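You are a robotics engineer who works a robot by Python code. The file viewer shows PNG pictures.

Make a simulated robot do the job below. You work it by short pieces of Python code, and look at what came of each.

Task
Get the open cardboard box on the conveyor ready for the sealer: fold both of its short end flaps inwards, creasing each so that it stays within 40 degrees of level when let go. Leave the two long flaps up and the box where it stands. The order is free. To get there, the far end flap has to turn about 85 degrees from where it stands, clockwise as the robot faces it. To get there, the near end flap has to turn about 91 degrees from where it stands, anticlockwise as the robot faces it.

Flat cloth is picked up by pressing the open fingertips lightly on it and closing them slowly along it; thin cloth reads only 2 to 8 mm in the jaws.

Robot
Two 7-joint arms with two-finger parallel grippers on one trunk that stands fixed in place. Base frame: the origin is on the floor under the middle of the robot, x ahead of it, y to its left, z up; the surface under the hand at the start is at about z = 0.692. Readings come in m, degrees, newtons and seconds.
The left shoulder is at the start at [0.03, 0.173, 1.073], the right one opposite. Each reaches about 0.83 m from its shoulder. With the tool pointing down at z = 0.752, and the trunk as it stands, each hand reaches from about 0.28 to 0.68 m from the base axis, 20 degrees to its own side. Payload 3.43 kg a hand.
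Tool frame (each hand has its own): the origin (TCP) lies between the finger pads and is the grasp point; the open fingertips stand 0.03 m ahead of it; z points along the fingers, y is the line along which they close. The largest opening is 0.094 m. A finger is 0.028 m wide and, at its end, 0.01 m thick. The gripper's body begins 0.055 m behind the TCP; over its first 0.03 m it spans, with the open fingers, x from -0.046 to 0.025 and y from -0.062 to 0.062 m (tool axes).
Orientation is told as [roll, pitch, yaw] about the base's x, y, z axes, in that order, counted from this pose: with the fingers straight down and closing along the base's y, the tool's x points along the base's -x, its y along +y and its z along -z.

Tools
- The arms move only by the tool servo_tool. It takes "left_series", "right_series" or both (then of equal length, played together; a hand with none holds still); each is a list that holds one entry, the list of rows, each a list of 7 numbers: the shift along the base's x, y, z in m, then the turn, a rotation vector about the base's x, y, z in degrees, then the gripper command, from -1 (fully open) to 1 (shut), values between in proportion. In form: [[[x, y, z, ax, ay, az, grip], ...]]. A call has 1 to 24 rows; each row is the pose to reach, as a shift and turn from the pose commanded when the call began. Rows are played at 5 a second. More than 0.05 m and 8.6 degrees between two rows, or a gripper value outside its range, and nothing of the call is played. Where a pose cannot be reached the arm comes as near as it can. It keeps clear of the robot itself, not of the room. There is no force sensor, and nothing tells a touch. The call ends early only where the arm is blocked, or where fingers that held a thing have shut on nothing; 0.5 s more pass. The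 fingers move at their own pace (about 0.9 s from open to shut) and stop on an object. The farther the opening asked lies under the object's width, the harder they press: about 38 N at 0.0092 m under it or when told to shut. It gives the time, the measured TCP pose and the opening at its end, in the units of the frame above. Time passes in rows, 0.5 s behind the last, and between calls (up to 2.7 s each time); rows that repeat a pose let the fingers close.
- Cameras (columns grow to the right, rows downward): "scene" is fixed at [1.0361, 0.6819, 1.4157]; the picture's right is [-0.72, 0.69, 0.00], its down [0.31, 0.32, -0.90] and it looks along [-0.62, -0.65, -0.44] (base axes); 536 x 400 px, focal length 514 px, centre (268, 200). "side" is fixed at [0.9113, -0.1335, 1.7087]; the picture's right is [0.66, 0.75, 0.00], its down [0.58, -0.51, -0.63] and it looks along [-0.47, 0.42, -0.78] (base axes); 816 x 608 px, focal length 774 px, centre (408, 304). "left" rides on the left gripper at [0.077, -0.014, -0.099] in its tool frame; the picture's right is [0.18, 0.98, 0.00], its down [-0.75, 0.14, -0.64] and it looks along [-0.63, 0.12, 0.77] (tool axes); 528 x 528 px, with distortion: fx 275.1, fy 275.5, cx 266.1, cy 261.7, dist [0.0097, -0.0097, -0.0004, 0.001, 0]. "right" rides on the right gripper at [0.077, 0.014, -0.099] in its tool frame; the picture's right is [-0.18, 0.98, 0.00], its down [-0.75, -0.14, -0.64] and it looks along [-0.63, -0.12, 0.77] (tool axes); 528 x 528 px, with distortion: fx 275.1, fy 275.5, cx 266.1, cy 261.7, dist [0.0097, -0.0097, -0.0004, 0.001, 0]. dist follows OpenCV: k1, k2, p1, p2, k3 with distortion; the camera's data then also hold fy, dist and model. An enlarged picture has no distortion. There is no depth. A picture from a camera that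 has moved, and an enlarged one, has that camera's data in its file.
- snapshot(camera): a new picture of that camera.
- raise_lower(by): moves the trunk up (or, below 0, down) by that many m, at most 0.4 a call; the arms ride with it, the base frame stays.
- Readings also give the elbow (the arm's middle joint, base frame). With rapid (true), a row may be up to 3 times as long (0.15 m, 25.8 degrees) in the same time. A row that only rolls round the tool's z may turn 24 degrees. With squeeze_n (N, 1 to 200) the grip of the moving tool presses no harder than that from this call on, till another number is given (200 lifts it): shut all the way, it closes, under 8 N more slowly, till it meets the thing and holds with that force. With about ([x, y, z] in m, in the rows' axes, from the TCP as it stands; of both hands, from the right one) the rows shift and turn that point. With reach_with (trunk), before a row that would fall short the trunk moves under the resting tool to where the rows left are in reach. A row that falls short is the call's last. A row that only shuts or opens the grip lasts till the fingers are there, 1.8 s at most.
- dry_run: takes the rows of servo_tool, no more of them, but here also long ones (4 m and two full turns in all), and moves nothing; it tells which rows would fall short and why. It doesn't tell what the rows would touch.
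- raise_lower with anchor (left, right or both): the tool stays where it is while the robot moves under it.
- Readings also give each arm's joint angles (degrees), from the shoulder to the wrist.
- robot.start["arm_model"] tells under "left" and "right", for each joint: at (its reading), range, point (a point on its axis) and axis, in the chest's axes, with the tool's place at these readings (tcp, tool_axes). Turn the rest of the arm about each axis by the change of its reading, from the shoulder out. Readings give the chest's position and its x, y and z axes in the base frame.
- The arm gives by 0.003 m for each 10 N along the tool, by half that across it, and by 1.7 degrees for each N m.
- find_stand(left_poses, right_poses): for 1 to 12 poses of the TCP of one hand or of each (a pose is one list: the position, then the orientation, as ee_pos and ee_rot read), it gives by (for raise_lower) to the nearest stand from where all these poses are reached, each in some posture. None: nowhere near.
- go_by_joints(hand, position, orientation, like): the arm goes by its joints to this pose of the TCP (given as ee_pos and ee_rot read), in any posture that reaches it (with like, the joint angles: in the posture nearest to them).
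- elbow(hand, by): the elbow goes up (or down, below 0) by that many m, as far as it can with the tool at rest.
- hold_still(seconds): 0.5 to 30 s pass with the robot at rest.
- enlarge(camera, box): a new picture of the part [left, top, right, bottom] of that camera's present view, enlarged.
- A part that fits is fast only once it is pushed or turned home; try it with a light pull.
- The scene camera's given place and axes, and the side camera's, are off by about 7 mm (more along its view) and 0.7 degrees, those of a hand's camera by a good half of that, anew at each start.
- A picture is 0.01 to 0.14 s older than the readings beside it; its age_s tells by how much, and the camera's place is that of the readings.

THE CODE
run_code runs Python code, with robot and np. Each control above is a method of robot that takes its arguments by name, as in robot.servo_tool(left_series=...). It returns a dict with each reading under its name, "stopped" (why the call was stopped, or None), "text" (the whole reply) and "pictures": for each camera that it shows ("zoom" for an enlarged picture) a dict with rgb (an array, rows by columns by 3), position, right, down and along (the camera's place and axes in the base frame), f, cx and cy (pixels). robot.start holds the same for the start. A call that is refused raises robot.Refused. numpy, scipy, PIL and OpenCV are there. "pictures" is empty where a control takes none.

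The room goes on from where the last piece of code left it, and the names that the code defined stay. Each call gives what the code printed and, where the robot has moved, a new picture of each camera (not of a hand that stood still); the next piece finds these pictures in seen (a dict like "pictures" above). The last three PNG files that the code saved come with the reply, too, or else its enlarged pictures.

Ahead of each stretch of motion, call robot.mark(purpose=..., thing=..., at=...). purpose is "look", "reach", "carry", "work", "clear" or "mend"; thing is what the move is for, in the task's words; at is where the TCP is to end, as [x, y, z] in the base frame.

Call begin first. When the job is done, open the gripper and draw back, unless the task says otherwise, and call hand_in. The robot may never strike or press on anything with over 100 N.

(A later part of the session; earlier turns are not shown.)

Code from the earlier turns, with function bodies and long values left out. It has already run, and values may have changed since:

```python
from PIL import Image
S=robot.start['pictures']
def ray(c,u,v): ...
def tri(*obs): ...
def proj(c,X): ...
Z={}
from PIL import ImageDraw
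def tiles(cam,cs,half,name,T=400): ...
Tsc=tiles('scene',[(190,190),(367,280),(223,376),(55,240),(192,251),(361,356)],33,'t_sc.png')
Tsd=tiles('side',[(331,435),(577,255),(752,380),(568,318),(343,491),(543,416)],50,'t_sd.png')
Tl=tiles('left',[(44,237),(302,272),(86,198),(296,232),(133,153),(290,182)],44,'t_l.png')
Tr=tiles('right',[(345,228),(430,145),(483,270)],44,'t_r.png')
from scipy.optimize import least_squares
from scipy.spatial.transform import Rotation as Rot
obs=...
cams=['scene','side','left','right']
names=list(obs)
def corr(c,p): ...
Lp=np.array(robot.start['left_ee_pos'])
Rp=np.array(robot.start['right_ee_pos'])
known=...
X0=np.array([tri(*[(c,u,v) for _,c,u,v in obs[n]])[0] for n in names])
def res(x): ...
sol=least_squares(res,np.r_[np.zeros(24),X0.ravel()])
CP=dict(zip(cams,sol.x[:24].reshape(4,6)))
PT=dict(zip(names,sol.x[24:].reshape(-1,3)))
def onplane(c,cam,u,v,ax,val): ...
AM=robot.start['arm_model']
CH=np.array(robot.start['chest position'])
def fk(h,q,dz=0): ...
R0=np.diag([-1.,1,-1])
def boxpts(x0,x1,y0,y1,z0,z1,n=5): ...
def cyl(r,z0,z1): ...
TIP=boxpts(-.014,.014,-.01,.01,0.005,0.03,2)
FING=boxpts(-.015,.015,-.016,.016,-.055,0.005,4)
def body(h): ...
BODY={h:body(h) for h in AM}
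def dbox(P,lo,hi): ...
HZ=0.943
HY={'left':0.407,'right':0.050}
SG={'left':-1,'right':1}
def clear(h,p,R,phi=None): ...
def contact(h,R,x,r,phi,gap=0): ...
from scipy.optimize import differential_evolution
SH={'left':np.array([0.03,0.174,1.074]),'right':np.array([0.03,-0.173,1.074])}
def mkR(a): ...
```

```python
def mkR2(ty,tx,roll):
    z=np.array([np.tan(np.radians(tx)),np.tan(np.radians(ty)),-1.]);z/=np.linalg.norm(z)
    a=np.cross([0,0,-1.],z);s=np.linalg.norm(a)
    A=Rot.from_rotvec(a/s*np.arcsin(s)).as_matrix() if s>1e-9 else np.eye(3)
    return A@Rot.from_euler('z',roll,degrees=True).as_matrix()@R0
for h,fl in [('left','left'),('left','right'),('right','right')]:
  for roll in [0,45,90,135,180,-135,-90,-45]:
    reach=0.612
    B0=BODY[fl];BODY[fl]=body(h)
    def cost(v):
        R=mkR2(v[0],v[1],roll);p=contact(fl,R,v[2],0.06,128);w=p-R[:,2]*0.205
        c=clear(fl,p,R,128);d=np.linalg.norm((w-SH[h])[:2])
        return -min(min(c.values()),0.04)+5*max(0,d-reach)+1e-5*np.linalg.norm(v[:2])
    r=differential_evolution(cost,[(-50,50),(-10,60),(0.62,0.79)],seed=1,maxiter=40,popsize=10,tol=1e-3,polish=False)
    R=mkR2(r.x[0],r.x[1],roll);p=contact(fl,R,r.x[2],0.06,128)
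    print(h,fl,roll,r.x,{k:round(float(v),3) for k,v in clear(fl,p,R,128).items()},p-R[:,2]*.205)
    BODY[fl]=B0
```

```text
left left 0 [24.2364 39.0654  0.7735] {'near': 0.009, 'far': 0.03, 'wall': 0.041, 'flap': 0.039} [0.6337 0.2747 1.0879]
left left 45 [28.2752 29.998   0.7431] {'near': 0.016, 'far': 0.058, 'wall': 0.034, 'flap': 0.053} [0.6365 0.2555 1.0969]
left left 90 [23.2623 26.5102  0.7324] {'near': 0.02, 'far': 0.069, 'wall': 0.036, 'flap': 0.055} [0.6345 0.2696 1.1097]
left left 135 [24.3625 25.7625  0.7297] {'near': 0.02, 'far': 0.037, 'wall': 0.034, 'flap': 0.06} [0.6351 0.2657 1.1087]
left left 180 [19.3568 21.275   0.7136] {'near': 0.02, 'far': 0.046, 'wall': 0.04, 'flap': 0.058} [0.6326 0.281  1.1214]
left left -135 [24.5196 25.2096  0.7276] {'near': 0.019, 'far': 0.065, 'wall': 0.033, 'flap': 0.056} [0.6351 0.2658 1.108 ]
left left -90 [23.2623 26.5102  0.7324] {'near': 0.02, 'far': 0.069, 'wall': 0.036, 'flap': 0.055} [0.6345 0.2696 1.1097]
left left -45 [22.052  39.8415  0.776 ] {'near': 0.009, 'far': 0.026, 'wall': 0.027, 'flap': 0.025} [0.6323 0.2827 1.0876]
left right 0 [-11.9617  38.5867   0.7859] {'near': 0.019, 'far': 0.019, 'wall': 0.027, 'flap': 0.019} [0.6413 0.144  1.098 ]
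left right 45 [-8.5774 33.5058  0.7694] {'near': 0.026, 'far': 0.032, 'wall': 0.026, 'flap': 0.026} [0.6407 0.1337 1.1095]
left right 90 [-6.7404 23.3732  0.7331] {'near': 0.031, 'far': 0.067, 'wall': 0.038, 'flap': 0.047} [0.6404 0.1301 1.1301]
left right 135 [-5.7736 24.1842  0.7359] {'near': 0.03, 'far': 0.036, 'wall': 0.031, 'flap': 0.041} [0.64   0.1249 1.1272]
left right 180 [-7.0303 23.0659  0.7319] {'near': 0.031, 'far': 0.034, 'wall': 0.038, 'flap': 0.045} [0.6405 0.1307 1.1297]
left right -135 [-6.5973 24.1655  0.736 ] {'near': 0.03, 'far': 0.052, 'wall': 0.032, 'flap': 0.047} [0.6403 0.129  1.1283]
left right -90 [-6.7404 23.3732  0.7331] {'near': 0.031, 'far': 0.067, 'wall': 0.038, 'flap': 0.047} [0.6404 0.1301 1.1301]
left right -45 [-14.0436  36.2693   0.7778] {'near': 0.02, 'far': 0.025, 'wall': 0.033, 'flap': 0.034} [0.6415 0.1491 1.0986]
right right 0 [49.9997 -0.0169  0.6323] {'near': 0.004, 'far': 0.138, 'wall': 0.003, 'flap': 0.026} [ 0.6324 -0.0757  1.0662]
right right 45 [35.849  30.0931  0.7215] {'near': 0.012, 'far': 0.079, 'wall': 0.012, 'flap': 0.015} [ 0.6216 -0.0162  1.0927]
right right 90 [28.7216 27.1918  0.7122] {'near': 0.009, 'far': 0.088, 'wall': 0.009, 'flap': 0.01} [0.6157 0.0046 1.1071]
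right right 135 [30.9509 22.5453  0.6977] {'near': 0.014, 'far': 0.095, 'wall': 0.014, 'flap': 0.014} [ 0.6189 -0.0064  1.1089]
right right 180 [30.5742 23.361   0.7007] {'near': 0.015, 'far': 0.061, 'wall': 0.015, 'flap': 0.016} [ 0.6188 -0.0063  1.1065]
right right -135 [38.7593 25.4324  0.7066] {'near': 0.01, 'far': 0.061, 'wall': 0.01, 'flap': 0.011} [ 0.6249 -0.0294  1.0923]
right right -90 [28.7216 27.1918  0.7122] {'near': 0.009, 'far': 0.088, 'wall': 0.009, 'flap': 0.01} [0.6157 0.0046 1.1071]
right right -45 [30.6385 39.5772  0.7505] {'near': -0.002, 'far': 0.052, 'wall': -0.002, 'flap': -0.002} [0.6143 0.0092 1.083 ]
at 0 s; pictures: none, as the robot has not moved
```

```python
def ik(h,p,R,q0,dz=0):
    rg=np.array(AM[h]['range']);q0=np.array(q0,float)
    def f(q):
        t,Rq,_=fk(h,q,dz)
        return np.r_[(t-p)*1000,Rot.from_matrix(Rq@R.T).as_rotvec(degrees=True)*3,(q-q0)*0.01]
    s=least_squares(f,np.clip(q0,rg[:,0]+.1,rg[:,1]-.1),bounds=(rg[:,0],rg[:,1]));return s.x,np.linalg.norm(s.fun[:6])
def fore(h,p,R,rad=0.045):
    w=p-R[:,2]*.205;d=SH[h]-w;d/=np.linalg.norm(d);d=d+[0,0,0.25];d/=np.linalg.norm(d)
    return dbox(w+np.outer(np.linspace(0,.15,12),d),[0.575,0.049,0.69],[0.588,0.409,1.062]).min()-rad
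for h,rolls in [('left',[0,45,90,-60,-75,-90,-135]),('right',[30,45,60,75,90,135])]:
  for roll in rolls:
    reach=0.614
    def ev(v):
        R=mkR2(v[0],v[1],roll);p=contact(h,R,v[2],0.05,125);w=p-R[:,2]*0.205
        c=clear(h,p,R,125);c['fore']=fore(h,p,R);return c,np.linalg.norm(w-SH[h]),w
    def cost(v):
        c,d,w=ev(v)
        return -min(min(c.values()),0.04)+5*max(0,d-reach)+1e-5*np.linalg.norm(v[:2])
    r=differential_evolution(cost,[(-50,50),(-10,60),(0.62,0.79)],seed=1,maxiter=40,popsize=10,tol=1e-3,polish=False)
    c,d,w=ev(r.x);R=mkR2(r.x[0],r.x[1],roll);p=contact(h,R,r.x[2],0.05,125)
    print(h,roll,r.x,{k:round(float(v),3) for k,v in c.items()},w,np.round(ik(h,p,R,AM[h]['at'])[0]))
def rowto(p0,Ra,p,R,g): return list(map(float,np.r_[p-p0,Rot.from_matrix(R@Ra.T).as_rotvec(degrees=True),g]))
for x in [0.71,0.72,0.725,0.73,0.735]:
    R=mkR2(33,28,60);p=contact('right',R,x,0.05,125)
    print(x,np.linalg.norm(p-R[:,2]*.205-SH['right']),robot.dry_run(right_series=[[rowto(Rp,R0,p,R,1)]])['text'])
```

```text
left 0 [16.7716 37.9915  0.7699] {'near': 0.006, 'far': 0.034, 'wall': 0.034, 'flap': 0.037, 'fore': 0.006} [0.6292 0.3045 1.1049] [ 10.  67.  -4.  33. -31.  38.   1.]
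left 45 [19.0178 30.3942  0.7446] {'near': 0.015, 'far': 0.057, 'wall': 0.027, 'flap': 0.047, 'fore': 0.015} [0.6306 0.2944 1.1152] [  6.  67. -12.  33. -26.  46.  45.]
left 90 [21.3972 23.8457  0.7218] {'near': 0.022, 'far': 0.076, 'wall': 0.029, 'flap': 0.058, 'fore': 0.024} [0.6324 0.2818 1.1238] [  3.  67. -19.  33. -22.  53.  89.]
left -60 [ 2.8863 36.2488  0.7559] {'near': 0.012, 'far': 0.047, 'wall': 0.025, 'flap': 0.027, 'fore': 0.012} [0.6171 0.349  1.1144] [ 18.  65.  14.  33. -31.  43. -69.]
left -75 [13.2275 31.678   0.7472] {'near': 0.019, 'far': 0.057, 'wall': 0.029, 'flap': 0.047, 'fore': 0.019} [0.6262 0.3131 1.1202] [ 13.  66.   8.  33. -39.  47. -75.]
left -90 [21.3972 23.8457  0.7218] {'near': 0.022, 'far': 0.076, 'wall': 0.029, 'flap': 0.058, 'fore': 0.024} [0.6324 0.2818 1.1238] [  9.  66.   3.  33. -46.  56. -84.]
left -135 [21.6292 25.1579  0.7266] {'near': 0.021, 'far': 0.066, 'wall': 0.026, 'flap': 0.055, 'fore': 0.021} [0.6325 0.2826 1.1203] [  10.   67.    7.   33.  -50.   55. -128.]
right 30 [36.5134 29.2384  0.722 ] {'near': 0.007, 'far': 0.078, 'wall': 0.007, 'flap': 0.02, 'fore': 0.047} [ 0.6256 -0.0264  1.1011] [ -8.  77.  21.  33. -13.  43. -19.]
right 45 [27.0759 32.1751  0.7306] {'near': 0.014, 'far': 0.071, 'wall': 0.014, 'flap': 0.02, 'fore': 0.025} [0.6158 0.0073 1.1107] [-13.  77.  15.  33. -23.  41. -24.]
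right 60 [27.2646 32.2856  0.7313] {'near': 0.015, 'far': 0.072, 'wall': 0.015, 'flap': 0.03, 'fore': 0.025} [0.6163 0.006  1.1091] [-12.  77.  18.  33. -26.  41. -39.]
right 75 [27.9174 32.3344  0.7318] {'near': 0.017, 'far': 0.074, 'wall': 0.017, 'flap': 0.019, 'fore': 0.026} [0.617  0.0037 1.1081] [-11.  78.  20.  33. -28.  41. -53.]
right 90 [28.5608 29.6004  0.7228] {'near': 0.015, 'far': 0.082, 'wall': 0.015, 'flap': 0.016, 'fore': 0.032} [ 0.6179 -0.      1.1127] [-10.  77.  23.  33. -28.  44. -69.]
right 135 [26.1271 24.1454  0.7036] {'near': 0.013, 'far': 0.095, 'wall': 0.013, 'flap': 0.024, 'fore': 0.036} [0.6159 0.0037 1.1226] [ -10.   77.   27.   33.  -32.   51. -111.]
0.71 0.6058360939591511 every row is in reach
0.72 0.6154861508194602 every row is in reach
0.725 0.6203153362637364 every row is in reach
0.73 0.6251472074299217 every row is in reach
0.735 0.6299817025206895 right hand would fall short: row 1 (row 1: the arm is stretched; short by 0.009 m and 1.0 degrees; no clear posture reaches the last pose from here; it does with the tool turned by [-11.0, -21.0, -19.0] degrees about the base axes; with reach_with the robot looks for a place from which the rows are in reach)
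at 0 s; pictures: scene, side
```

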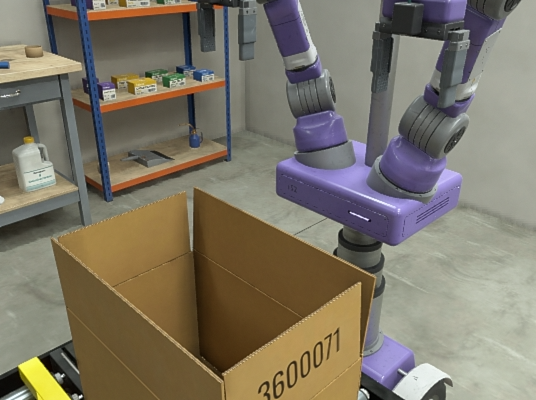

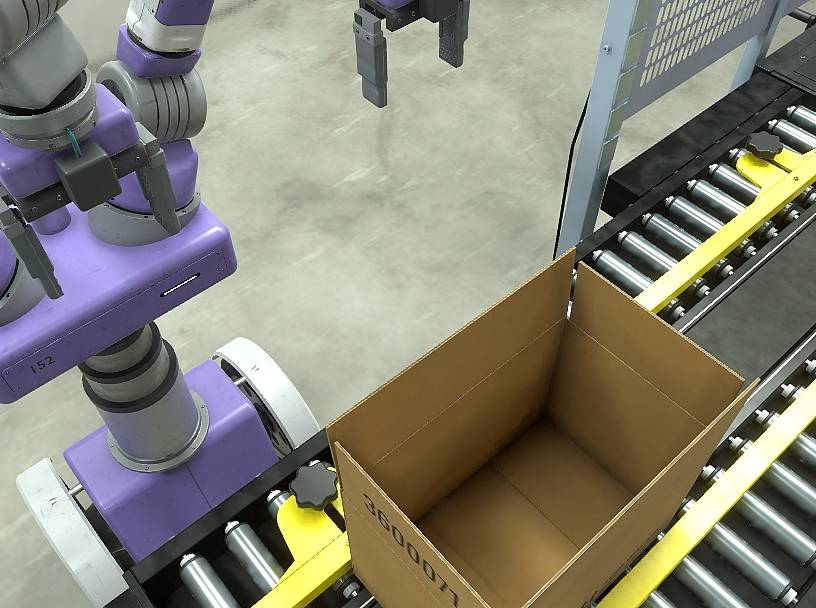

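```python
from scipy.interpolate import PchipInterpolator as Pc
PH0={'left':5,'right':-1}
rad=Pc([-5,20,50,80,105,125,140],[0.094,0.086,0.073,0.061,0.055,0.052,0.050])
PAR={'left':dict(ty=Pc([-5,30,90,125,140],[-3,2,16,21,22]),tx=Pc([-5,30,90,125,140],[43,38,28,24.5,24]),roll=-90,x=0.723),
     'right':dict(ty=Pc([-5,140],[28,28]),tx=Pc([-5,60,125,140],[33,34,32,32]),roll=70,x=0.731)}
def pose(h,phi,gap=0):
    P=PAR[h];R=mkR2(float(P['ty'](phi)),float(P['tx'](phi)),P['roll'])
    return contact(h,R,P['x'],float(rad(phi)),phi,gap),R
for h in PAR:
    q=AM[h]['at']
    for phi,gap in [(PH0[h],0.018)]+[(f,0) for f in [PH0[h],15,30,45,60,75,90,105,115,125,135]]:
        p,R=pose(h,phi,gap);c=clear(h,p,R,phi);c['fore']=fore(h,p,R);q,e=ik(h,p,R,q)
        print(h,phi,p,round(np.linalg.norm(p-R[:,2]*.205-SH[h]),3),{k:round(float(v),3) for k,v in c.items()},np.round(q))
def ease(s): return s*s*(3-2*s)
def appr(h,p0,N=20):
    p3,R3=pose(h,PH0[h],0.018);rv=Rot.from_matrix(R3@R0.T).as_rotvec()
    p1=p0+(p3-p0)*[0.3,0.5,0.15];p2=p3+np.array([-0.08,-SG[h]*0.02,0.09])
    out=[]
    for i in range(1,N+1):
        s=ease(i/N);p=(1-s)**3*p0+3*s*(1-s)**2*p1+3*s*s*(1-s)*p2+s**3*p3
        out.append((p,Rot.from_rotvec(rv*s).as_matrix()@R0))
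    return out
AP={'left':appr('left',Lp),'right':appr('right',Rp)}
for h in AP:
    q=AM[h]['at']
    for p,R in AP[h][1::2]:
        F=np.vstack([BODY[h],FING,TIP])@R.T+p;q,e=ik(h,p,R,q)
        print(h,p,round(np.linalg.norm(p-R[:,2]*.205-SH[h]),3),round(dbox(F,[0.576,0.046,0.69],[0.82,0.41,1.062]).min(),3),np.round(q))
rowsA={h:[rowto(p0,R0,p,R,1) for p,R in AP[h]] for h,p0 in [('left',Lp),('right',Rp)]}
print(robot.dry_run(left_series=[rowsA['left']],right_series=[rowsA['right']])['text'])
```

```text
left 5 [0.7031 0.4337 1.0591] 0.614 {'near': 0.03, 'far': 0.086, 'wall': 0.086, 'flap': 0.013, 'fore': 0.108} [  28.   54.   25.   33.  -25.   50. -110.]
left 5 [0.7031 0.4158 1.0576] 0.606 {'near': 0.028, 'far': 0.086, 'wall': 0.084, 'flap': 0.005, 'fore': 0.104} [  27.   52.   24.   40.  -26.   47. -107.]
left 15 [0.7036 0.4006 1.055 ] 0.603 {'near': 0.029, 'far': 0.085, 'wall': 0.081, 'flap': 0.008, 'fore': 0.105} [  25.   51.   22.   43.  -28.   46. -103.]
left 30 [0.7045 0.3798 1.046 ] 0.599 {'near': 0.027, 'far': 0.085, 'wall': 0.072, 'flap': 0.012, 'fore': 0.1} [ 22.  50.  18.  46. -30.  45. -98.]
left 45 [0.7056 0.363  1.0318] 0.597 {'near': 0.023, 'far': 0.085, 'wall': 0.063, 'flap': 0.02, 'fore': 0.091} [ 18.  51.  14.  47. -34.  45. -94.]
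left 60 [0.7069 0.3508 1.0149] 0.597 {'near': 0.019, 'far': 0.084, 'wall': 0.054, 'flap': 0.029, 'fore': 0.079} [ 14.  53.  11.  47. -37.  47. -89.]
left 75 [0.7082 0.3439 0.9965] 0.599 {'near': 0.015, 'far': 0.084, 'wall': 0.047, 'flap': 0.04, 'fore': 0.065} [ 12.  55.   7.  45. -40.  48. -86.]
left 90 [0.7093 0.3414 0.9782] 0.603 {'near': 0.016, 'far': 0.083, 'wall': 0.042, 'flap': 0.05, 'fore': 0.049} [ 10.  59.   5.  43. -42.  50. -84.]
left 105 [0.7103 0.3436 0.9605] 0.607 {'near': 0.02, 'far': 0.079, 'wall': 0.038, 'flap': 0.058, 'fore': 0.034} [  9.  62.   3.  40. -43.  52. -84.]
left 115 [0.7109 0.3463 0.9527] 0.61 {'near': 0.02, 'far': 0.077, 'wall': 0.034, 'flap': 0.059, 'fore': 0.028} [  9.  64.   2.  37. -44.  53. -84.]
left 125 [0.7113 0.3494 0.9462] 0.613 {'near': 0.02, 'far': 0.076, 'wall': 0.031, 'flap': 0.057, 'fore': 0.022} [  9.  66.   2.  35. -44.  54. -84.]
left 135 [0.7115 0.3534 0.9404] 0.614 {'near': 0.018, 'far': 0.075, 'wall': 0.026, 'flap': 0.053, 'fore': 0.017} [  9.  67.   1.  33. -44.  55. -85.]
right -1 [0.716  0.0011 1.0582] 0.607 {'near': 0.075, 'far': 0.079, 'wall': 0.089, 'flap': 0.045, 'fore': 0.158} [ -6.  63.  22.  39. -24.  50. -54.]
right -1 [0.716  0.0191 1.0585] 0.61 {'near': 0.067, 'far': 0.075, 'wall': 0.083, 'flap': 0.035, 'fore': 0.147} [ -8.  64.  21.  37. -24.  50. -53.]
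right 15 [0.7158 0.0457 1.0546] 0.613 {'near': 0.052, 'far': 0.074, 'wall': 0.076, 'flap': 0.037, 'fore': 0.129} [-11.  67.  20.  34. -25.  50. -51.]
right 30 [0.7157 0.0677 1.0432] 0.615 {'near': 0.039, 'far': 0.074, 'wall': 0.067, 'flap': 0.04, 'fore': 0.108} [-13.  70.  20.  32. -26.  49. -49.]
right 45 [0.7157 0.0844 1.0256] 0.616 {'near': 0.025, 'far': 0.074, 'wall': 0.059, 'flap': 0.045, 'fore': 0.085} [-14.  72.  19.  31. -26.  47. -48.]
right 60 [0.7156 0.0936 1.0067] 0.616 {'near': 0.016, 'far': 0.074, 'wall': 0.051, 'flap': 0.05, 'fore': 0.065} [-14.  74.  18.  32. -26.  45. -47.]
right 75 [0.7158 0.0957 0.9921] 0.615 {'near': 0.016, 'far': 0.074, 'wall': 0.044, 'flap': 0.049, 'fore': 0.051} [-14.  75.  18.  32. -27.  44. -47.]
right 90 [0.716  0.0961 0.9785] 0.616 {'near': 0.016, 'far': 0.074, 'wall': 0.037, 'flap': 0.044, 'fore': 0.041} [-14.  76.  19.  32. -26.  44. -48.]
right 105 [0.7163 0.0944 0.9653] 0.616 {'near': 0.016, 'far': 0.074, 'wall': 0.028, 'flap': 0.037, 'fore': 0.032} [-13.  77.  19.  31. -26.  43. -48.]
right 115 [0.7165 0.0922 0.9567] 0.616 {'near': 0.015, 'far': 0.074, 'wall': 0.023, 'flap': 0.03, 'fore': 0.028} [-12.  78.  19.  32. -26.  43. -49.]
right 125 [0.7165 0.0886 0.9483] 0.615 {'near': 0.015, 'far': 0.074, 'wall': 0.016, 'flap': 0.022, 'fore': 0.025} [-12.  78.  19.  33. -26.  42. -49.]
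right 135 [0.7165 0.0846 0.9415] 0.613 {'near': 0.016, 'far': 0.074, 'wall': 0.008, 'flap': 0.015, 'fore': 0.023} [-11.  78.  19.  34. -26.  40. -49.]
left [0.4054 0.3245 1.2567] 0.557 0.227 [  3.  10.   3.  67. -22. 101.  -8.]
left [0.4275 0.338  1.2484] 0.561 0.205 [  4.  12.   3.  65. -24.  97. -15.]
left [0.4619 0.3583 1.2332] 0.565 0.172 [  7.  15.   3.  63. -25.  91. -26.]
left [0.5059 0.3822 1.2107] 0.571 0.132 [ 10.  20.   4.  61. -26.  82. -40.]
left [0.5547 0.4056 1.1817] 0.577 0.09 [ 15.  25.   6.  58. -26.  71. -54.]
left [0.6028 0.4239 1.1488] 0.586 0.058 [ 19.  32.  10.  53. -26.  62. -69.]
left [0.6447 0.4343 1.1157] 0.596 0.027 [ 23.  39.  14.  47. -25.  55. -84.]
left [0.6765 0.4369 1.0869] 0.605 0.012 [ 26.  47.  18.  41. -24.  52. -97.]
left [0.6962 0.4352 1.0667] 0.612 0.009 [  27.   52.   22.   35.  -23.   50. -107.]
left [0.7031 0.4337 1.0591] 0.614 0.004 [  27.   54.   23.   33.  -23.   50. -111.]
right [ 0.4355 -0.035   1.2692] 0.583 0.229 [-33.  29.   1.  55. -18. 106.  28.]
right [ 0.4562 -0.0312  1.2601] 0.584 0.21 [-32.  31.   2.  55. -20. 101.  23.]
right [ 0.4883 -0.0267  1.2435] 0.583 0.18 [-30.  33.   3.  55. -22.  94.  15.]
right [ 0.5291 -0.0223  1.2186] 0.581 0.144 [-26.  35.   4.  56. -23.  85.   5.]
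right [ 0.5745 -0.0182  1.1868] 0.579 0.109 [-22.  38.   6.  57. -24.  74.  -6.]
right [ 0.6195 -0.014   1.1512] 0.581 0.077 [-17.  43.   9.  56. -24.  63. -18.]
right [ 0.6591 -0.0093  1.1162] 0.587 0.045 [-12.  49.  13.  53. -24.  56. -30.]
right [ 0.6898 -0.0045  1.0863] 0.596 0.025 [ -9.  55.  17.  47. -24.  51. -42.]
right [ 0.7092 -0.0006  1.0658] 0.604 0.019 [ -7.  60.  20.  42. -23.  50. -51.]
right [0.716  0.0011 1.0582] 0.607 0.017 [ -6.  63.  21.  39. -23.  49. -54.]
every row is in reach
at 0 s; pictures: scene, side
```

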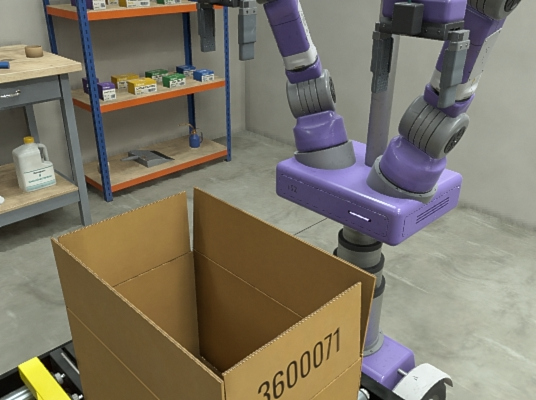

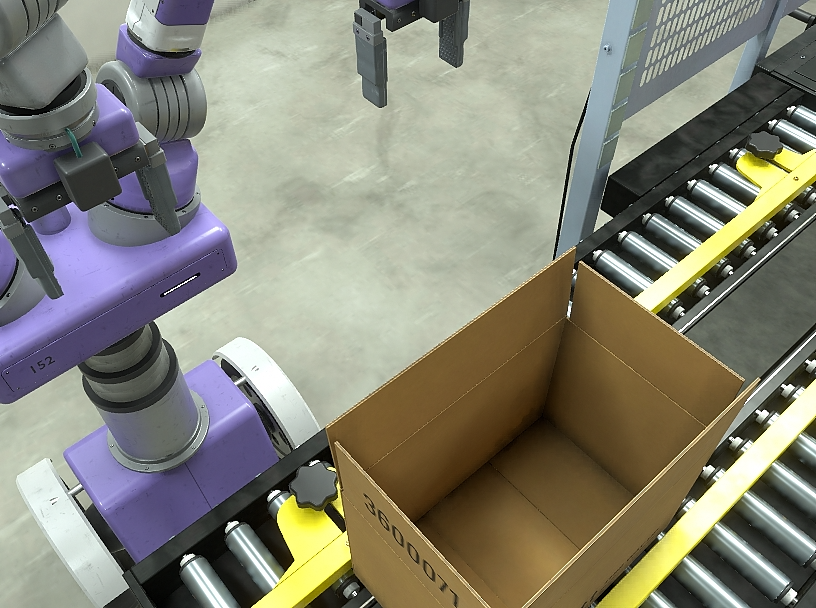

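```python
PAR['left'].update(ty=Pc([-5,30,90,125,140],[-5,0,15,21,22]),tx=Pc([-5,30,60,90,125,140],[44,36,30,26.5,24.5,24]))
for phi,gap in [(5,0.018)]+[(f,0) for f in [5,15,30,45,60,75,90,105,115,125]]:
    h='left';p,R=pose(h,phi,gap);c=clear(h,p,R,phi);c['fore']=fore(h,p,R)
    print(phi,round(np.linalg.norm(p-R[:,2]*.205-SH[h]),3),{k:round(float(v),3) for k,v in c.items()})
AP={'left':appr('left',Lp),'right':appr('right',Rp)}
rowsA={h:[rowto(p0,R0,p,R,1) for p,R in AP[h]] for h,p0 in [('left',Lp),('right',Rp)]}
d=robot.dry_run(left_series=[rowsA['left']],right_series=[rowsA['right']])['text'];print(d)
if d.startswith('every row'):
    robot.mark(purpose='reach',thing='both short end flaps',at=[float(v) for v in AP['left'][-1][0]])
    r=robot.servo_tool(left_series=[rowsA['left']],right_series=[rowsA['right']]);print(r['text'])
    CUR={h:AP[h][-1] for h in AP}
    for h in CUR: print(h,CUR[h][0],Rot.from_matrix(CUR[h][1]@R0.T).as_euler('xyz',degrees=True))
```

```text
5 0.617 {'near': 0.03, 'far': 0.086, 'wall': 0.086, 'flap': 0.015, 'fore': 0.11}
5 0.609 {'near': 0.029, 'far': 0.086, 'wall': 0.084, 'flap': 0.006, 'fore': 0.105}
15 0.609 {'near': 0.031, 'far': 0.085, 'wall': 0.08, 'flap': 0.01, 'fore': 0.107}
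30 0.608 {'near': 0.031, 'far': 0.085, 'wall': 0.072, 'flap': 0.016, 'fore': 0.105}
45 0.608 {'near': 0.028, 'far': 0.084, 'wall': 0.063, 'flap': 0.024, 'fore': 0.098}
60 0.608 {'near': 0.025, 'far': 0.084, 'wall': 0.054, 'flap': 0.034, 'fore': 0.086}
75 0.608 {'near': 0.02, 'far': 0.084, 'wall': 0.047, 'flap': 0.044, 'fore': 0.07}
90 0.609 {'near': 0.019, 'far': 0.081, 'wall': 0.042, 'flap': 0.052, 'fore': 0.053}
105 0.61 {'near': 0.021, 'far': 0.078, 'wall': 0.038, 'flap': 0.059, 'fore': 0.036}
115 0.611 {'near': 0.021, 'far': 0.077, 'wall': 0.034, 'flap': 0.059, 'fore': 0.028}
125 0.613 {'near': 0.02, 'far': 0.076, 'wall': 0.031, 'flap': 0.057, 'fore': 0.022}
every row is in reach
t: 4.5
left_ee_pos: [0.7032, 0.4345, 1.0597]
left_ee_rot: [41.7, -3.1, -90.8]
left_gripper_width: 0.0
left_joint angles: [26.7, 55.4, 21.6, 29.6, -19.0, 52.5, -113.0]
left_elbow: [0.2907, 0.3332, 1.1787]
right_ee_pos: [0.7148, 0.0021, 1.0581]
right_ee_rot: [-23.5, -33.5, 77.3]
right_gripper_width: 0.0001
right_joint angles: [-6.4, 62.0, 20.1, 40.4, -22.1, 48.8, -54.3]
right_elbow: [0.3264, -0.1698, 1.2036]
left joints allow a turn about the tool's z of: [60.0, -300.0]
right joints allow a turn about the tool's z of: [250.0, -130.0]
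trunk travel left (down, up): [-0.19, 0.22]
chest position: [-0.0006, 0.0006, 1.074]
chest axes: [[1.0, 0.0, 0.0002], [0.0, 1.0, 0.0], [-0.0002, 0.0, 1.0]]
left [0.7031 0.4346 1.0591] [ 41.604   -2.876  -91.0928]
right [0.716  0.0011 1.0582] [-23.355  -33.5746  77.1356]
at 4 s; pictures: scene, right, left, side
```

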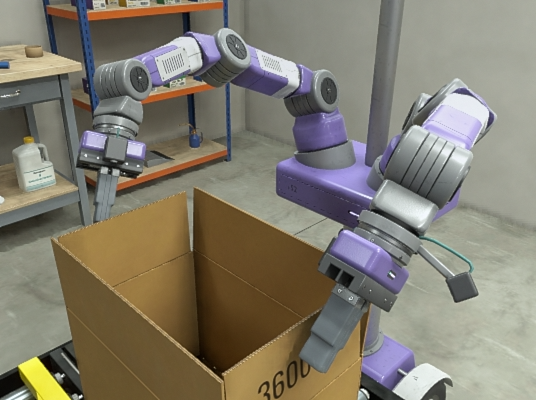

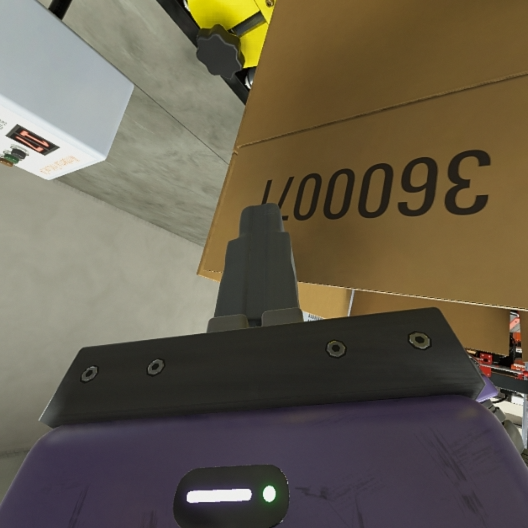

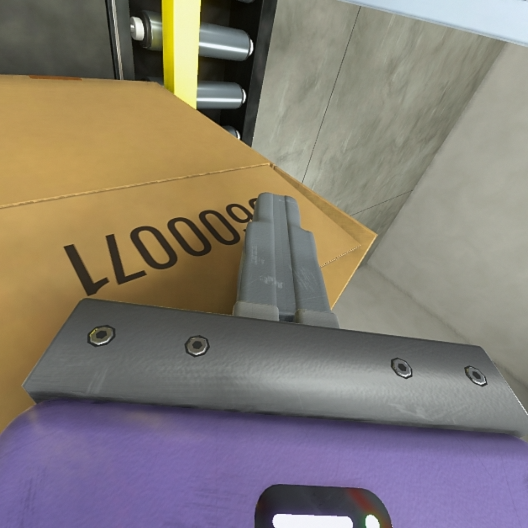

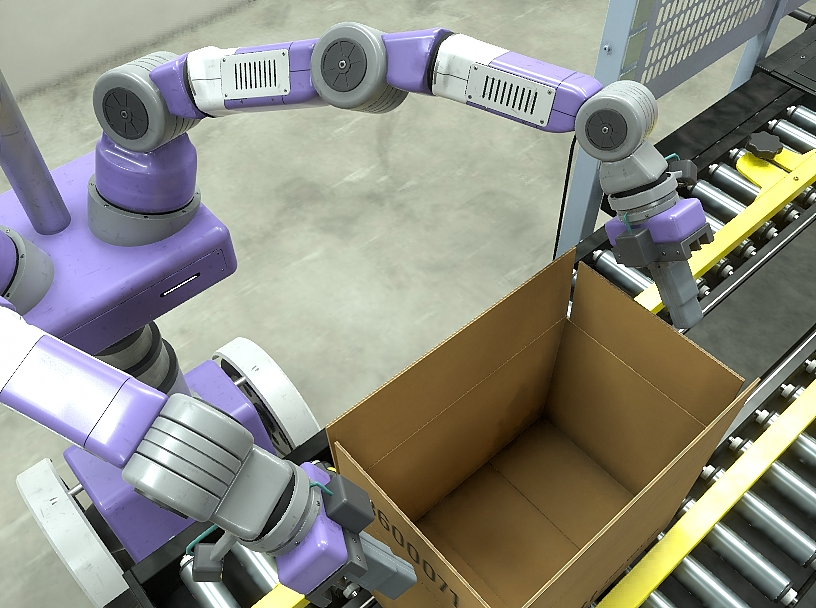

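```python
def flapc(h,phi):
    f=np.radians(phi);u=np.array([0,SG[h]*np.sin(f),np.cos(f)])*0.115
    a=np.array([0.5957,HY[h],HZ]);b=np.array([0.8095,HY[h],HZ]);return [a,b,b+u,a+u]
def overlay(pics,cam,phis,name,k=2,hands=None):
    c=pics[cam];cc=corr(c,CP[cam]) if cam in('scene','side') else c
    im=Image.fromarray(c['rgb']);im=im.resize((im.width*k,im.height*k),Image.LANCZOS);D=ImageDraw.Draw(im)
    def dot(X,col,s=3):
        if (X-cc['position'])@cc['along']>0.02:
            u,v=proj(cc,X)*k;D.ellipse([u-s,v-s,u+s,v+s],outline=col)
    for h,ph in phis.items():
        C=flapc(h,ph)
        for i in range(4):
            for t in np.linspace(0,1,6)[:-1]: dot(C[i]*(1-t)+C[(i+1)%4]*t,'red')
    for n in ['NLm','NLp','FLp','hNm','hNp']: dot(PT[n],'cyan',4)
    dot(np.array([0.8186,0.049,1.0616]),'cyan',4)
    if hands:
        for h,(p,R) in hands.items():
            for X in np.vstack([BODY[h][::3],TIP])@R.T+p: dot(X,'lime',1)
    im.save(name)
P1=seen
overlay(seen,'left',PH0,'o_l.png');overlay(seen,'right',PH0,'o_r.png');overlay(seen,'side',PH0,'o_s.png',hands=CUR)
```

```text
at 4 s; pictures: o_l.png, o_r.png, o_s.png
```

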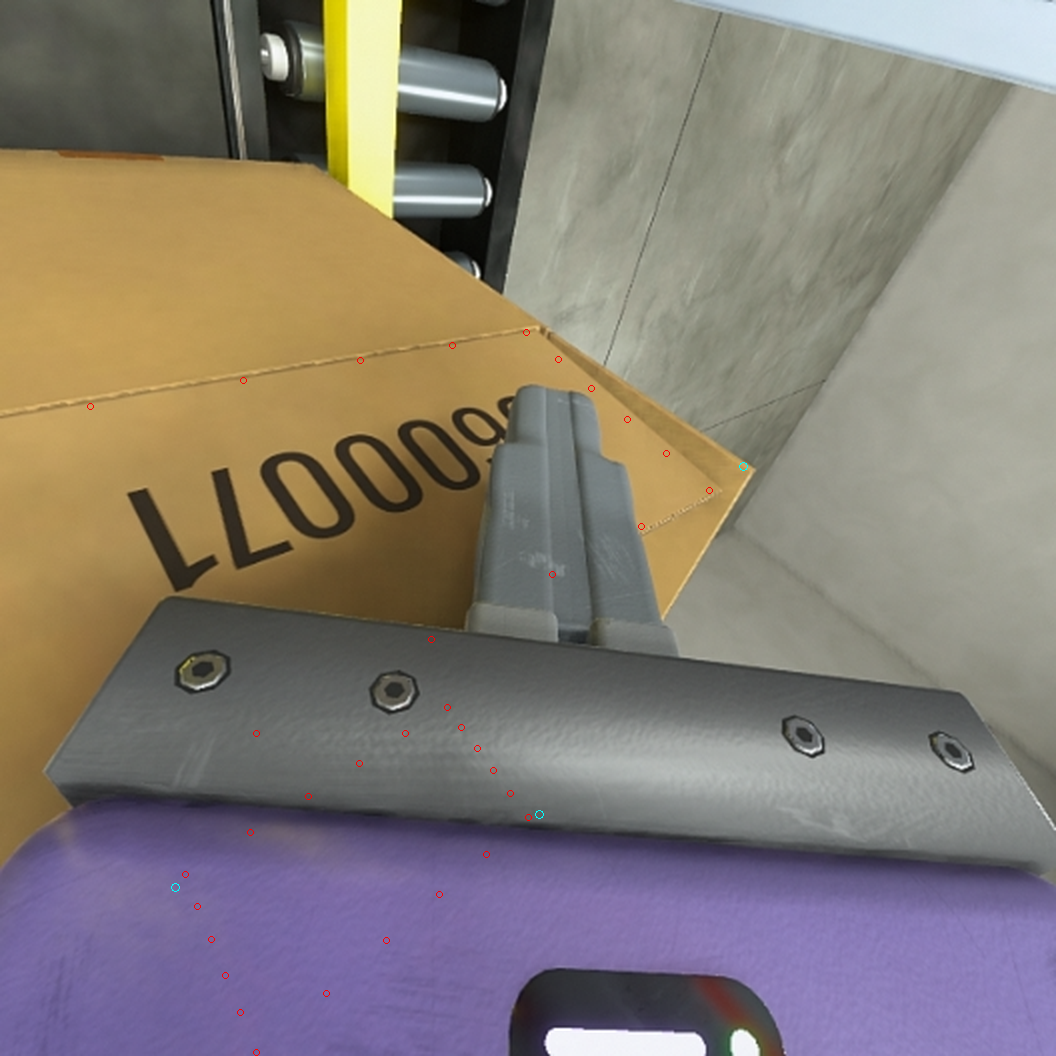

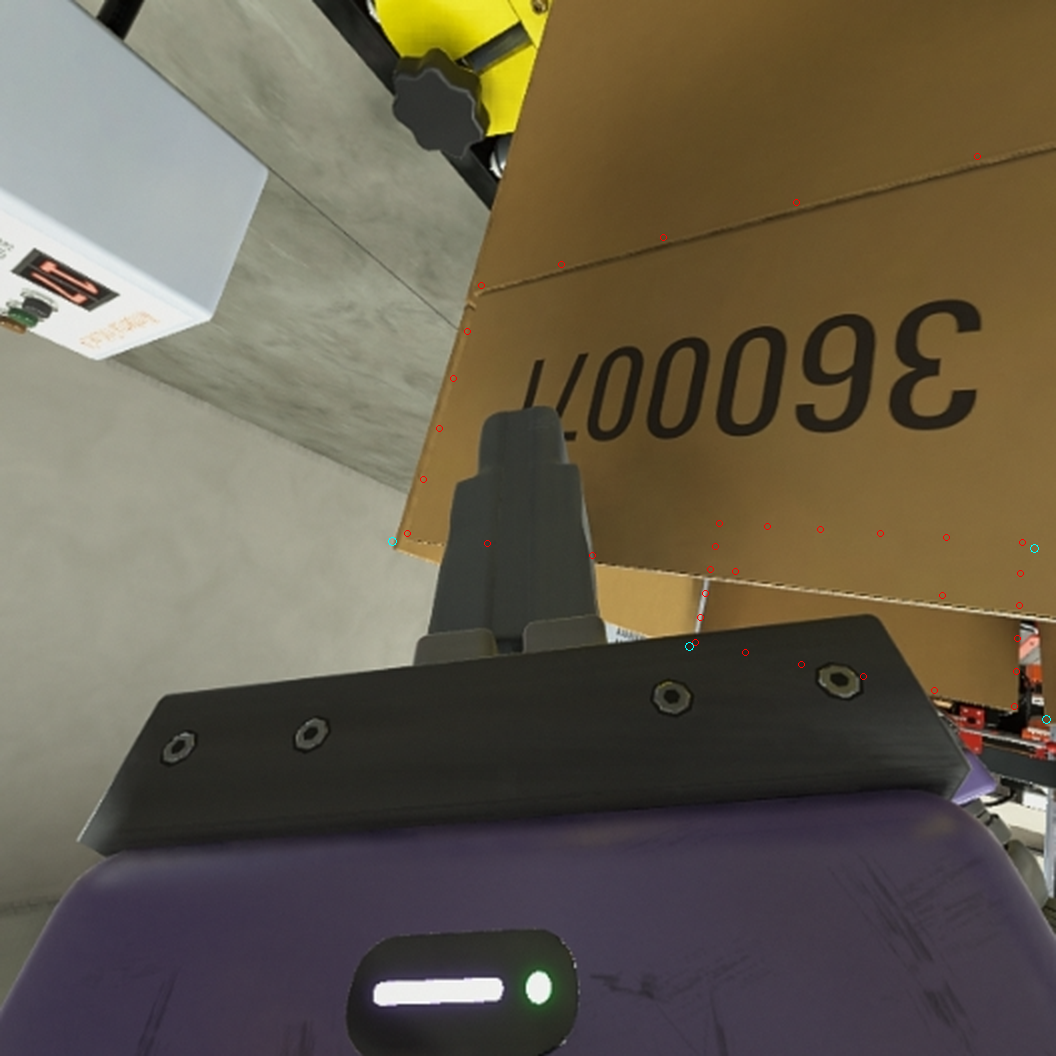

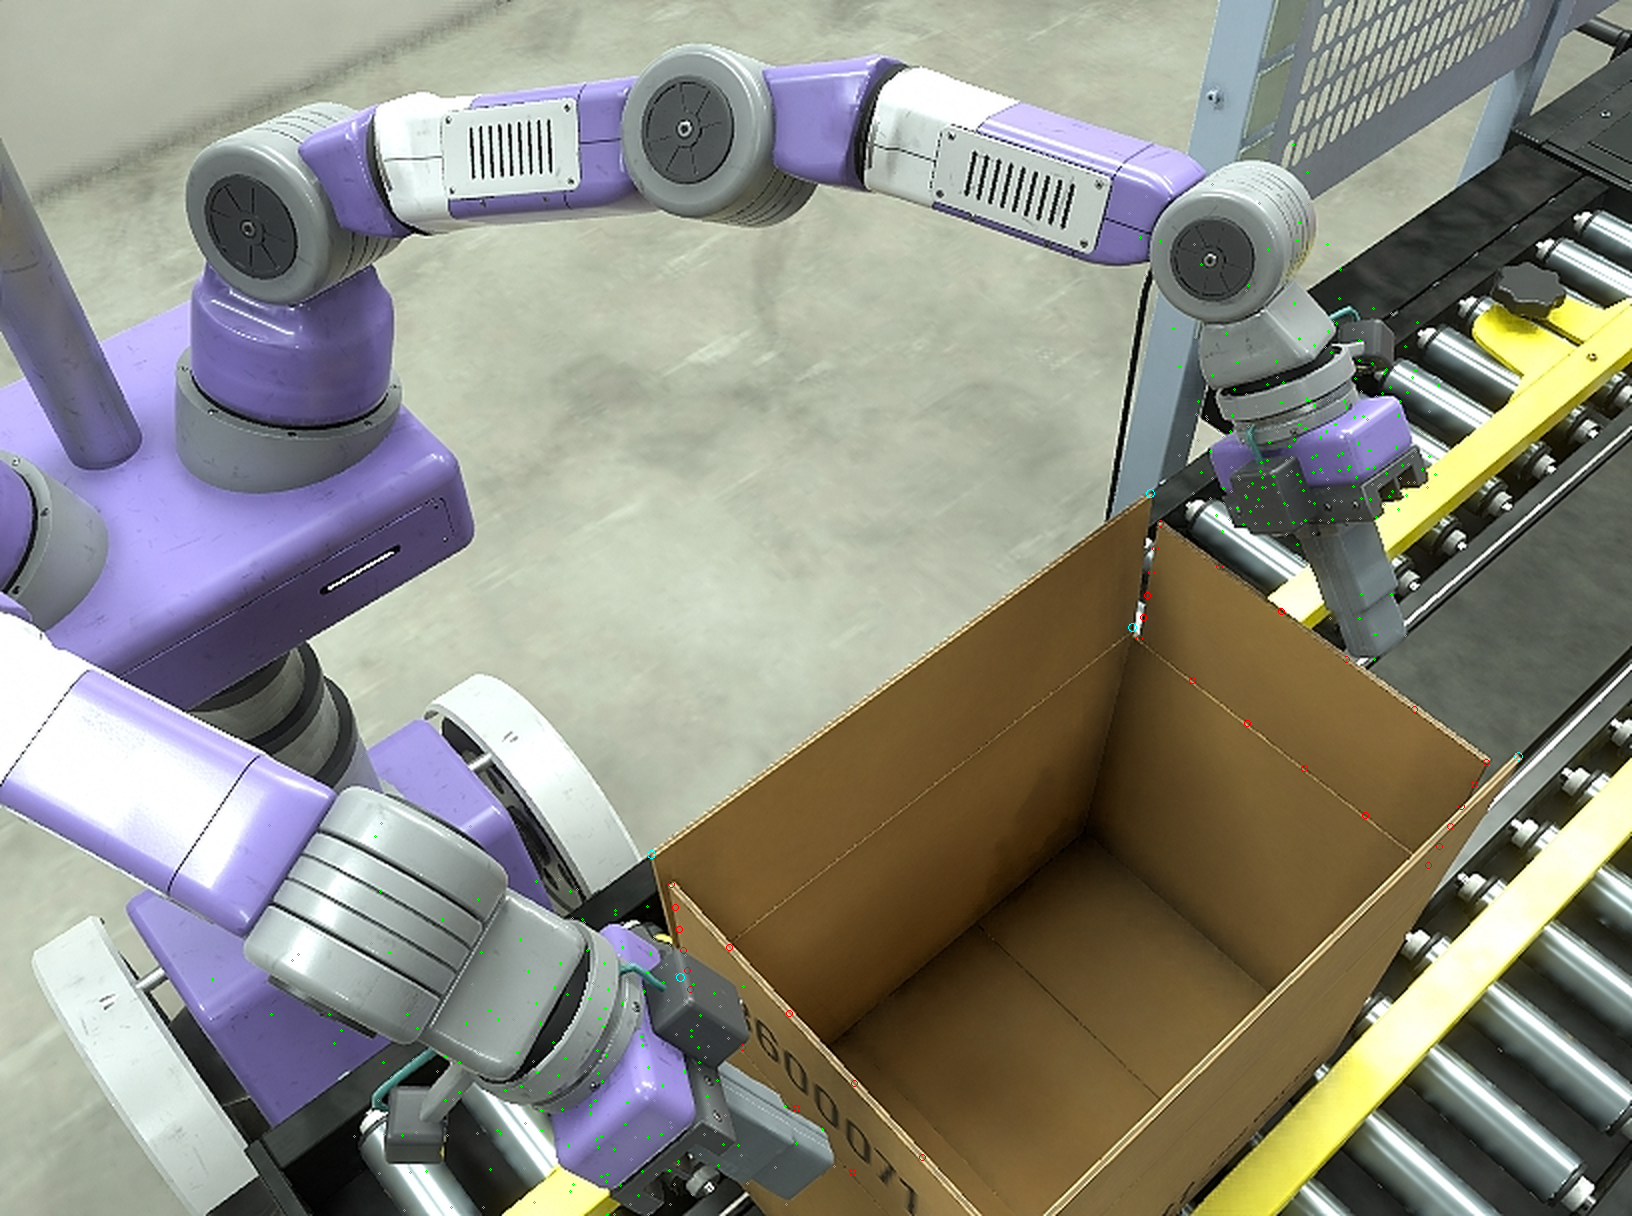

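```python
def play(paths,g=1,dry=False):
    kw={}
    for h,ps in paths.items():
        gs=g if isinstance(g,list) else [g]*len(ps)
        kw[h+'_series']=[[rowto(CUR[h][0],CUR[h][1],p,R,gg) for (p,R),gg in zip(ps,gs)]]
    d=robot.dry_run(**kw)['text']
    if dry or not d.startswith('every row'): print(d);return None
    r=robot.servo_tool(**kw);print(r['text'],r['stopped'])
    for h,ps in paths.items():
        CUR[h]=ps[-1];print(h,'aim',CUR[h][0],Rot.from_matrix(CUR[h][1]@R0.T).as_euler('xyz',degrees=True))
    return r
paths={h:[pose(h,PH0[h],0.011),pose(h,PH0[h],0.001)]+[pose(h,f) for f in np.linspace(PH0[h],88,12)[1:]] for h in PAR}
robot.mark(purpose='work',thing='both short end flaps',at=[float(v) for v in paths['left'][-1][0]])
r=play(paths)
```

```text
t: 7.6
left_ee_pos: [0.7103, 0.3406, 0.9808]
left_ee_rot: [26.6, 13.0, -87.0]
left_gripper_width: 0.0
left_joint angles: [8.7, 59.7, 1.6, 39.1, -35.7, 52.5, -88.4]
left_elbow: [0.3238, 0.2591, 1.1836]
right_ee_pos: [0.7158, 0.0945, 0.9798]
right_ee_rot: [-23.4, -33.6, 77.2]
right_gripper_width: 0.0001
right_joint angles: [-14.2, 75.7, 16.6, 31.9, -23.9, 43.2, -48.4]
right_elbow: [0.3382, -0.1058, 1.1488]
left joints allow a turn about the tool's z of: [90.0, -280.0]
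right joints allow a turn about the tool's z of: [240.0, -130.0]
trunk travel left (down, up): [-0.19, 0.22]
chest position: [-0.0008, 0.0006, 1.074]
chest axes: [[1.0, 0.0, 0.0004], [0.0, 1.0, 0.0], [-0.0004, 0.0, 1.0]] None
left aim [0.7099 0.3418 0.9807] [ 26.6611  13.0939 -86.8846]
right aim [0.716  0.0961 0.9803] [-23.4228 -33.5798  77.158 ]
at 8 s; pictures: scene, right, left, side
```

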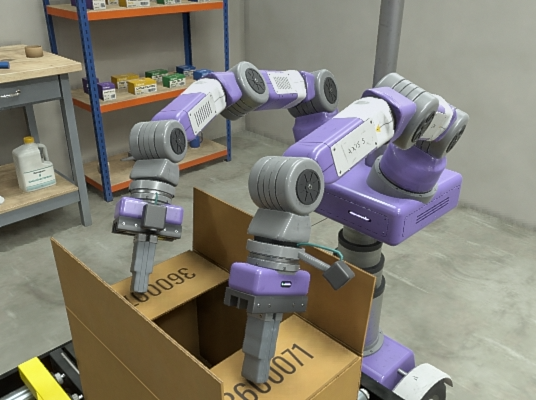

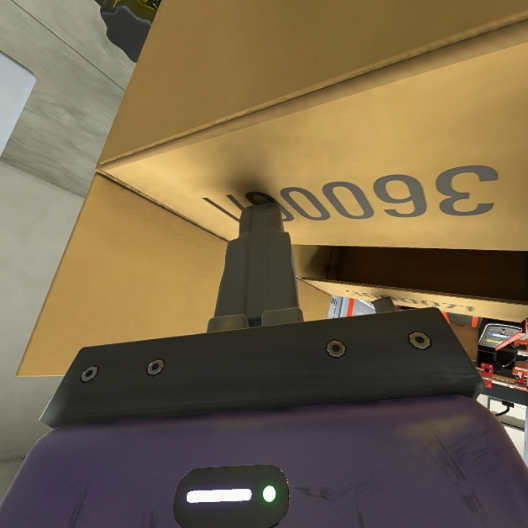

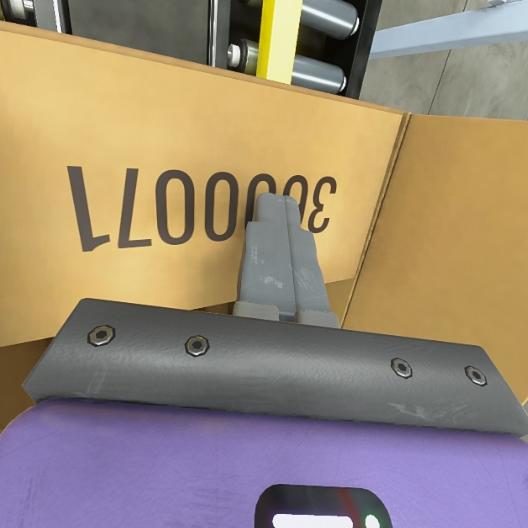

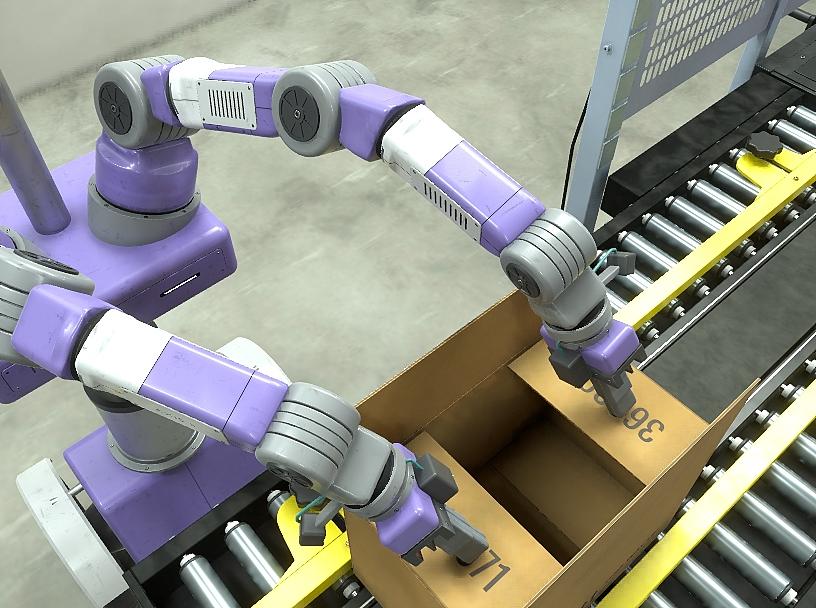

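```python
def ang(pics,cam,h,corner,u,v):
    c=pics[cam];cc=corr(c,CP[cam]) if cam in('scene','side') else c
    A=np.arange(-10,170,0.25);e=[np.linalg.norm(proj(cc,flapc(h,a)[corner])-[u,v]) for a in A];i=int(np.argmin(e));return A[i],round(e[i],1)
print(ang(seen,'side','left',3,507,366),ang(seen,'side','right',3,426,432),ang(seen,'scene','left',3,294,315))
paths={h:[pose(h,f) for f in np.linspace(88,125,7)[1:]] for h in PAR}
robot.mark(purpose='work',thing='both short end flaps',at=[float(v) for v in paths['left'][-1][0]])
r=play(paths)
```

```text
(np.float64(86.0), np.float64(1.0)) (np.float64(90.25), np.float64(0.1)) (np.float64(88.25), np.float64(1.1))
t: 9.2
left_ee_pos: [0.7103, 0.3471, 0.9471]
left_ee_rot: [24.5, 19.3, -85.9]
left_gripper_width: 0.0
left_joint angles: [7.0, 65.2, -3.0, 35.6, -39.4, 53.1, -85.0]
left_elbow: [0.3386, 0.2458, 1.1568]
right_ee_pos: [0.7154, 0.0889, 0.9494]
right_ee_rot: [-22.2, -33.8, 76.6]
right_gripper_width: 0.0001
right_joint angles: [-12.2, 76.8, 16.8, 34.5, -23.6, 40.3, -49.2]
right_elbow: [0.3407, -0.1145, 1.1387]
left joints allow a turn about the tool's z of: [90.0, -270.0]
right joints allow a turn about the tool's z of: [240.0, -130.0]
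trunk travel left (down, up): [-0.19, 0.22]
chest position: [-0.0006, 0.0003, 1.074]
chest axes: [[1.0, 0.0001, 0.0002], [-0.0001, 1.0, 0.0003], [-0.0002, -0.0003, 1.0]] None
left aim [0.7113 0.3494 0.9462] [ 24.5     19.2544 -85.7816]
right aim [0.7165 0.0886 0.9483] [-22.0642 -33.4694  76.7097]
at 9 s; pictures: scene, right, left, side
```

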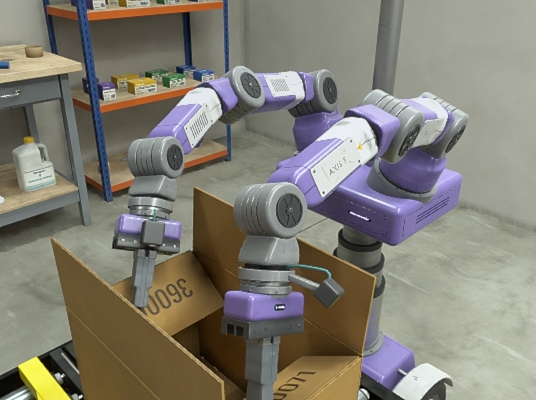

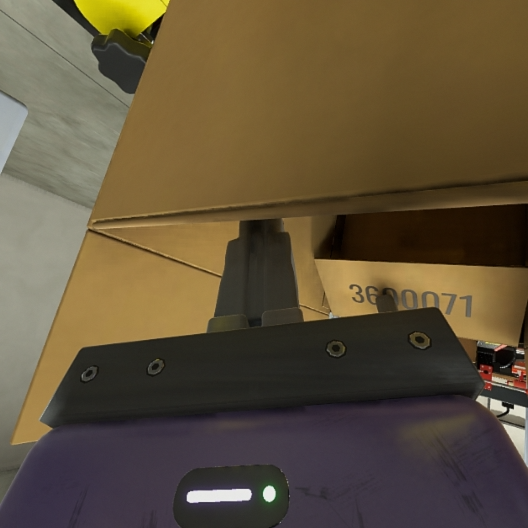

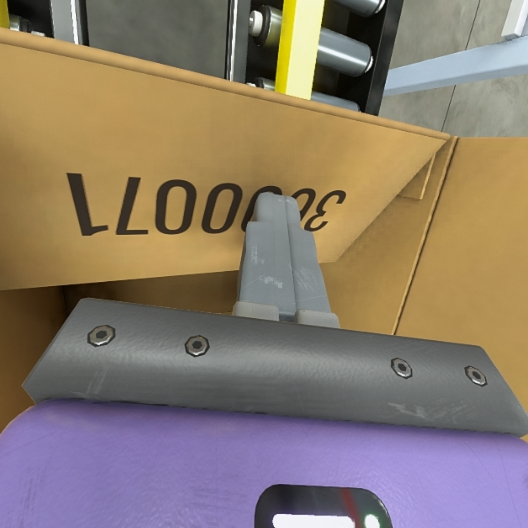

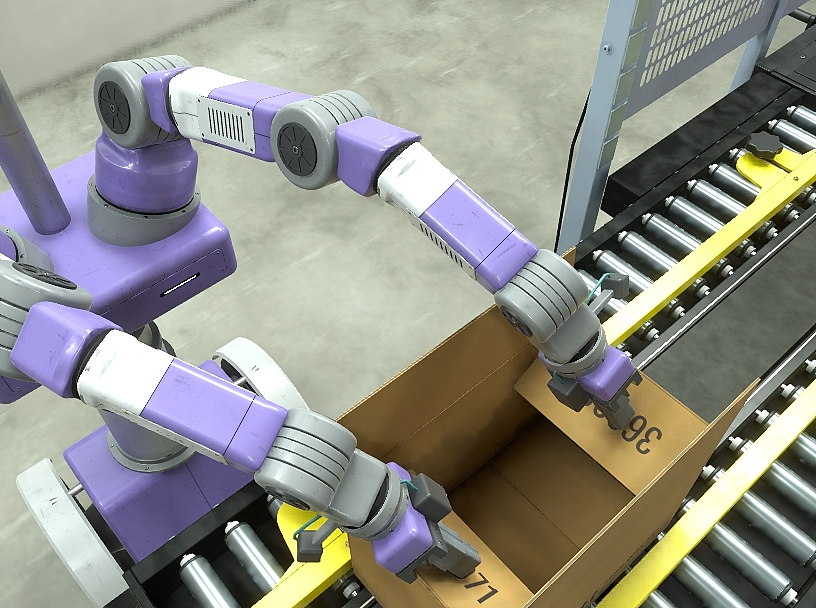

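```python
print(ang(seen,'side','left',3,514,388),ang(seen,'scene','right',3,223.5,303),ang(seen,'right','left',2,315,259))
END={'left':(np.array([0.60,0.335,1.16]),mkR2(12,30,-90)),'right':(np.array([0.61,0.05,1.16]),mkR2(28,33,70))}
MID={'left':(np.array([0.707,0.338,1.04]),mkR2(12,30,-90)),'right':(np.array([0.706,0.09,1.04]),mkR2(28,33,70))}
def seg(a,b,ss):
    rv=Rot.from_matrix(b[1]@a[1].T).as_rotvec()
    return [(a[0]+(b[0]-a[0])*s,Rot.from_rotvec(rv*s).as_matrix()@a[1]) for s in ss]
up={h:seg(CUR[h],MID[h],[.08,.2,.35,.52,.7,.87,1]) for h in CUR}
for h in up:
    for p,R in up[h]:
        c=clear(h,p,R);c['fore']=fore(h,p,R)
        print(h,p,round(np.linalg.norm(p-R[:,2]*.205-SH[h]),3),{k:round(float(v),3) for k,v in c.items()})
```

```text
(np.float64(128.25), np.float64(2.7)) (np.float64(122.75), np.float64(5.3)) (np.float64(118.75), np.float64(3.7))
left [0.7109 0.3485 0.9537] 0.611 {'near': 0.021, 'far': 0.077, 'wall': 0.032, 'fore': 0.029}
left [0.7104 0.3471 0.965 ] 0.61 {'near': 0.021, 'far': 0.078, 'wall': 0.034, 'fore': 0.039}
left [0.7098 0.3454 0.979 ] 0.609 {'near': 0.02, 'far': 0.08, 'wall': 0.037, 'fore': 0.052}
left [0.709  0.3435 0.995 ] 0.607 {'near': 0.021, 'far': 0.083, 'wall': 0.045, 'fore': 0.067}
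left [0.7083 0.3414 1.0119] 0.607 {'near': 0.025, 'far': 0.084, 'wall': 0.058, 'fore': 0.082}
left [0.7076 0.3395 1.0278] 0.606 {'near': 0.031, 'far': 0.085, 'wall': 0.071, 'fore': 0.097}
left [0.707 0.338 1.04 ] 0.607 {'near': 0.036, 'far': 0.085, 'wall': 0.082, 'fore': 0.108}
right [0.7157 0.0887 0.9556] 0.614 {'near': 0.015, 'far': 0.075, 'wall': 0.019, 'fore': 0.029}
right [0.7144 0.0889 0.9666] 0.613 {'near': 0.017, 'far': 0.076, 'wall': 0.024, 'fore': 0.036}
right [0.7128 0.0891 0.9804] 0.613 {'near': 0.016, 'far': 0.077, 'wall': 0.034, 'fore': 0.046}
right [0.711  0.0893 0.996 ] 0.613 {'near': 0.014, 'far': 0.079, 'wall': 0.04, 'fore': 0.059}
right [0.7092 0.0896 1.0125] 0.613 {'near': 0.016, 'far': 0.081, 'wall': 0.052, 'fore': 0.073}
right [0.7074 0.0898 1.0281] 0.613 {'near': 0.019, 'far': 0.083, 'wall': 0.064, 'fore': 0.087}
right [0.706 0.09  1.04 ] 0.614 {'near': 0.023, 'far': 0.084, 'wall': 0.074, 'fore': 0.097}
at 9 s; pictures: none, as the robot has not moved
```

```python
P3=seen
overlay(seen,'scene',{'left':125,'right':125},'o_c.png',k=3);overlay(seen,'left',{'left':125,'right':125},'o_l.png');overlay(seen,'side',{'left':125,'right':125},'o_s.png')
```

```text
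at 9 s; pictures: o_c.png, o_l.png, o_s.png
```

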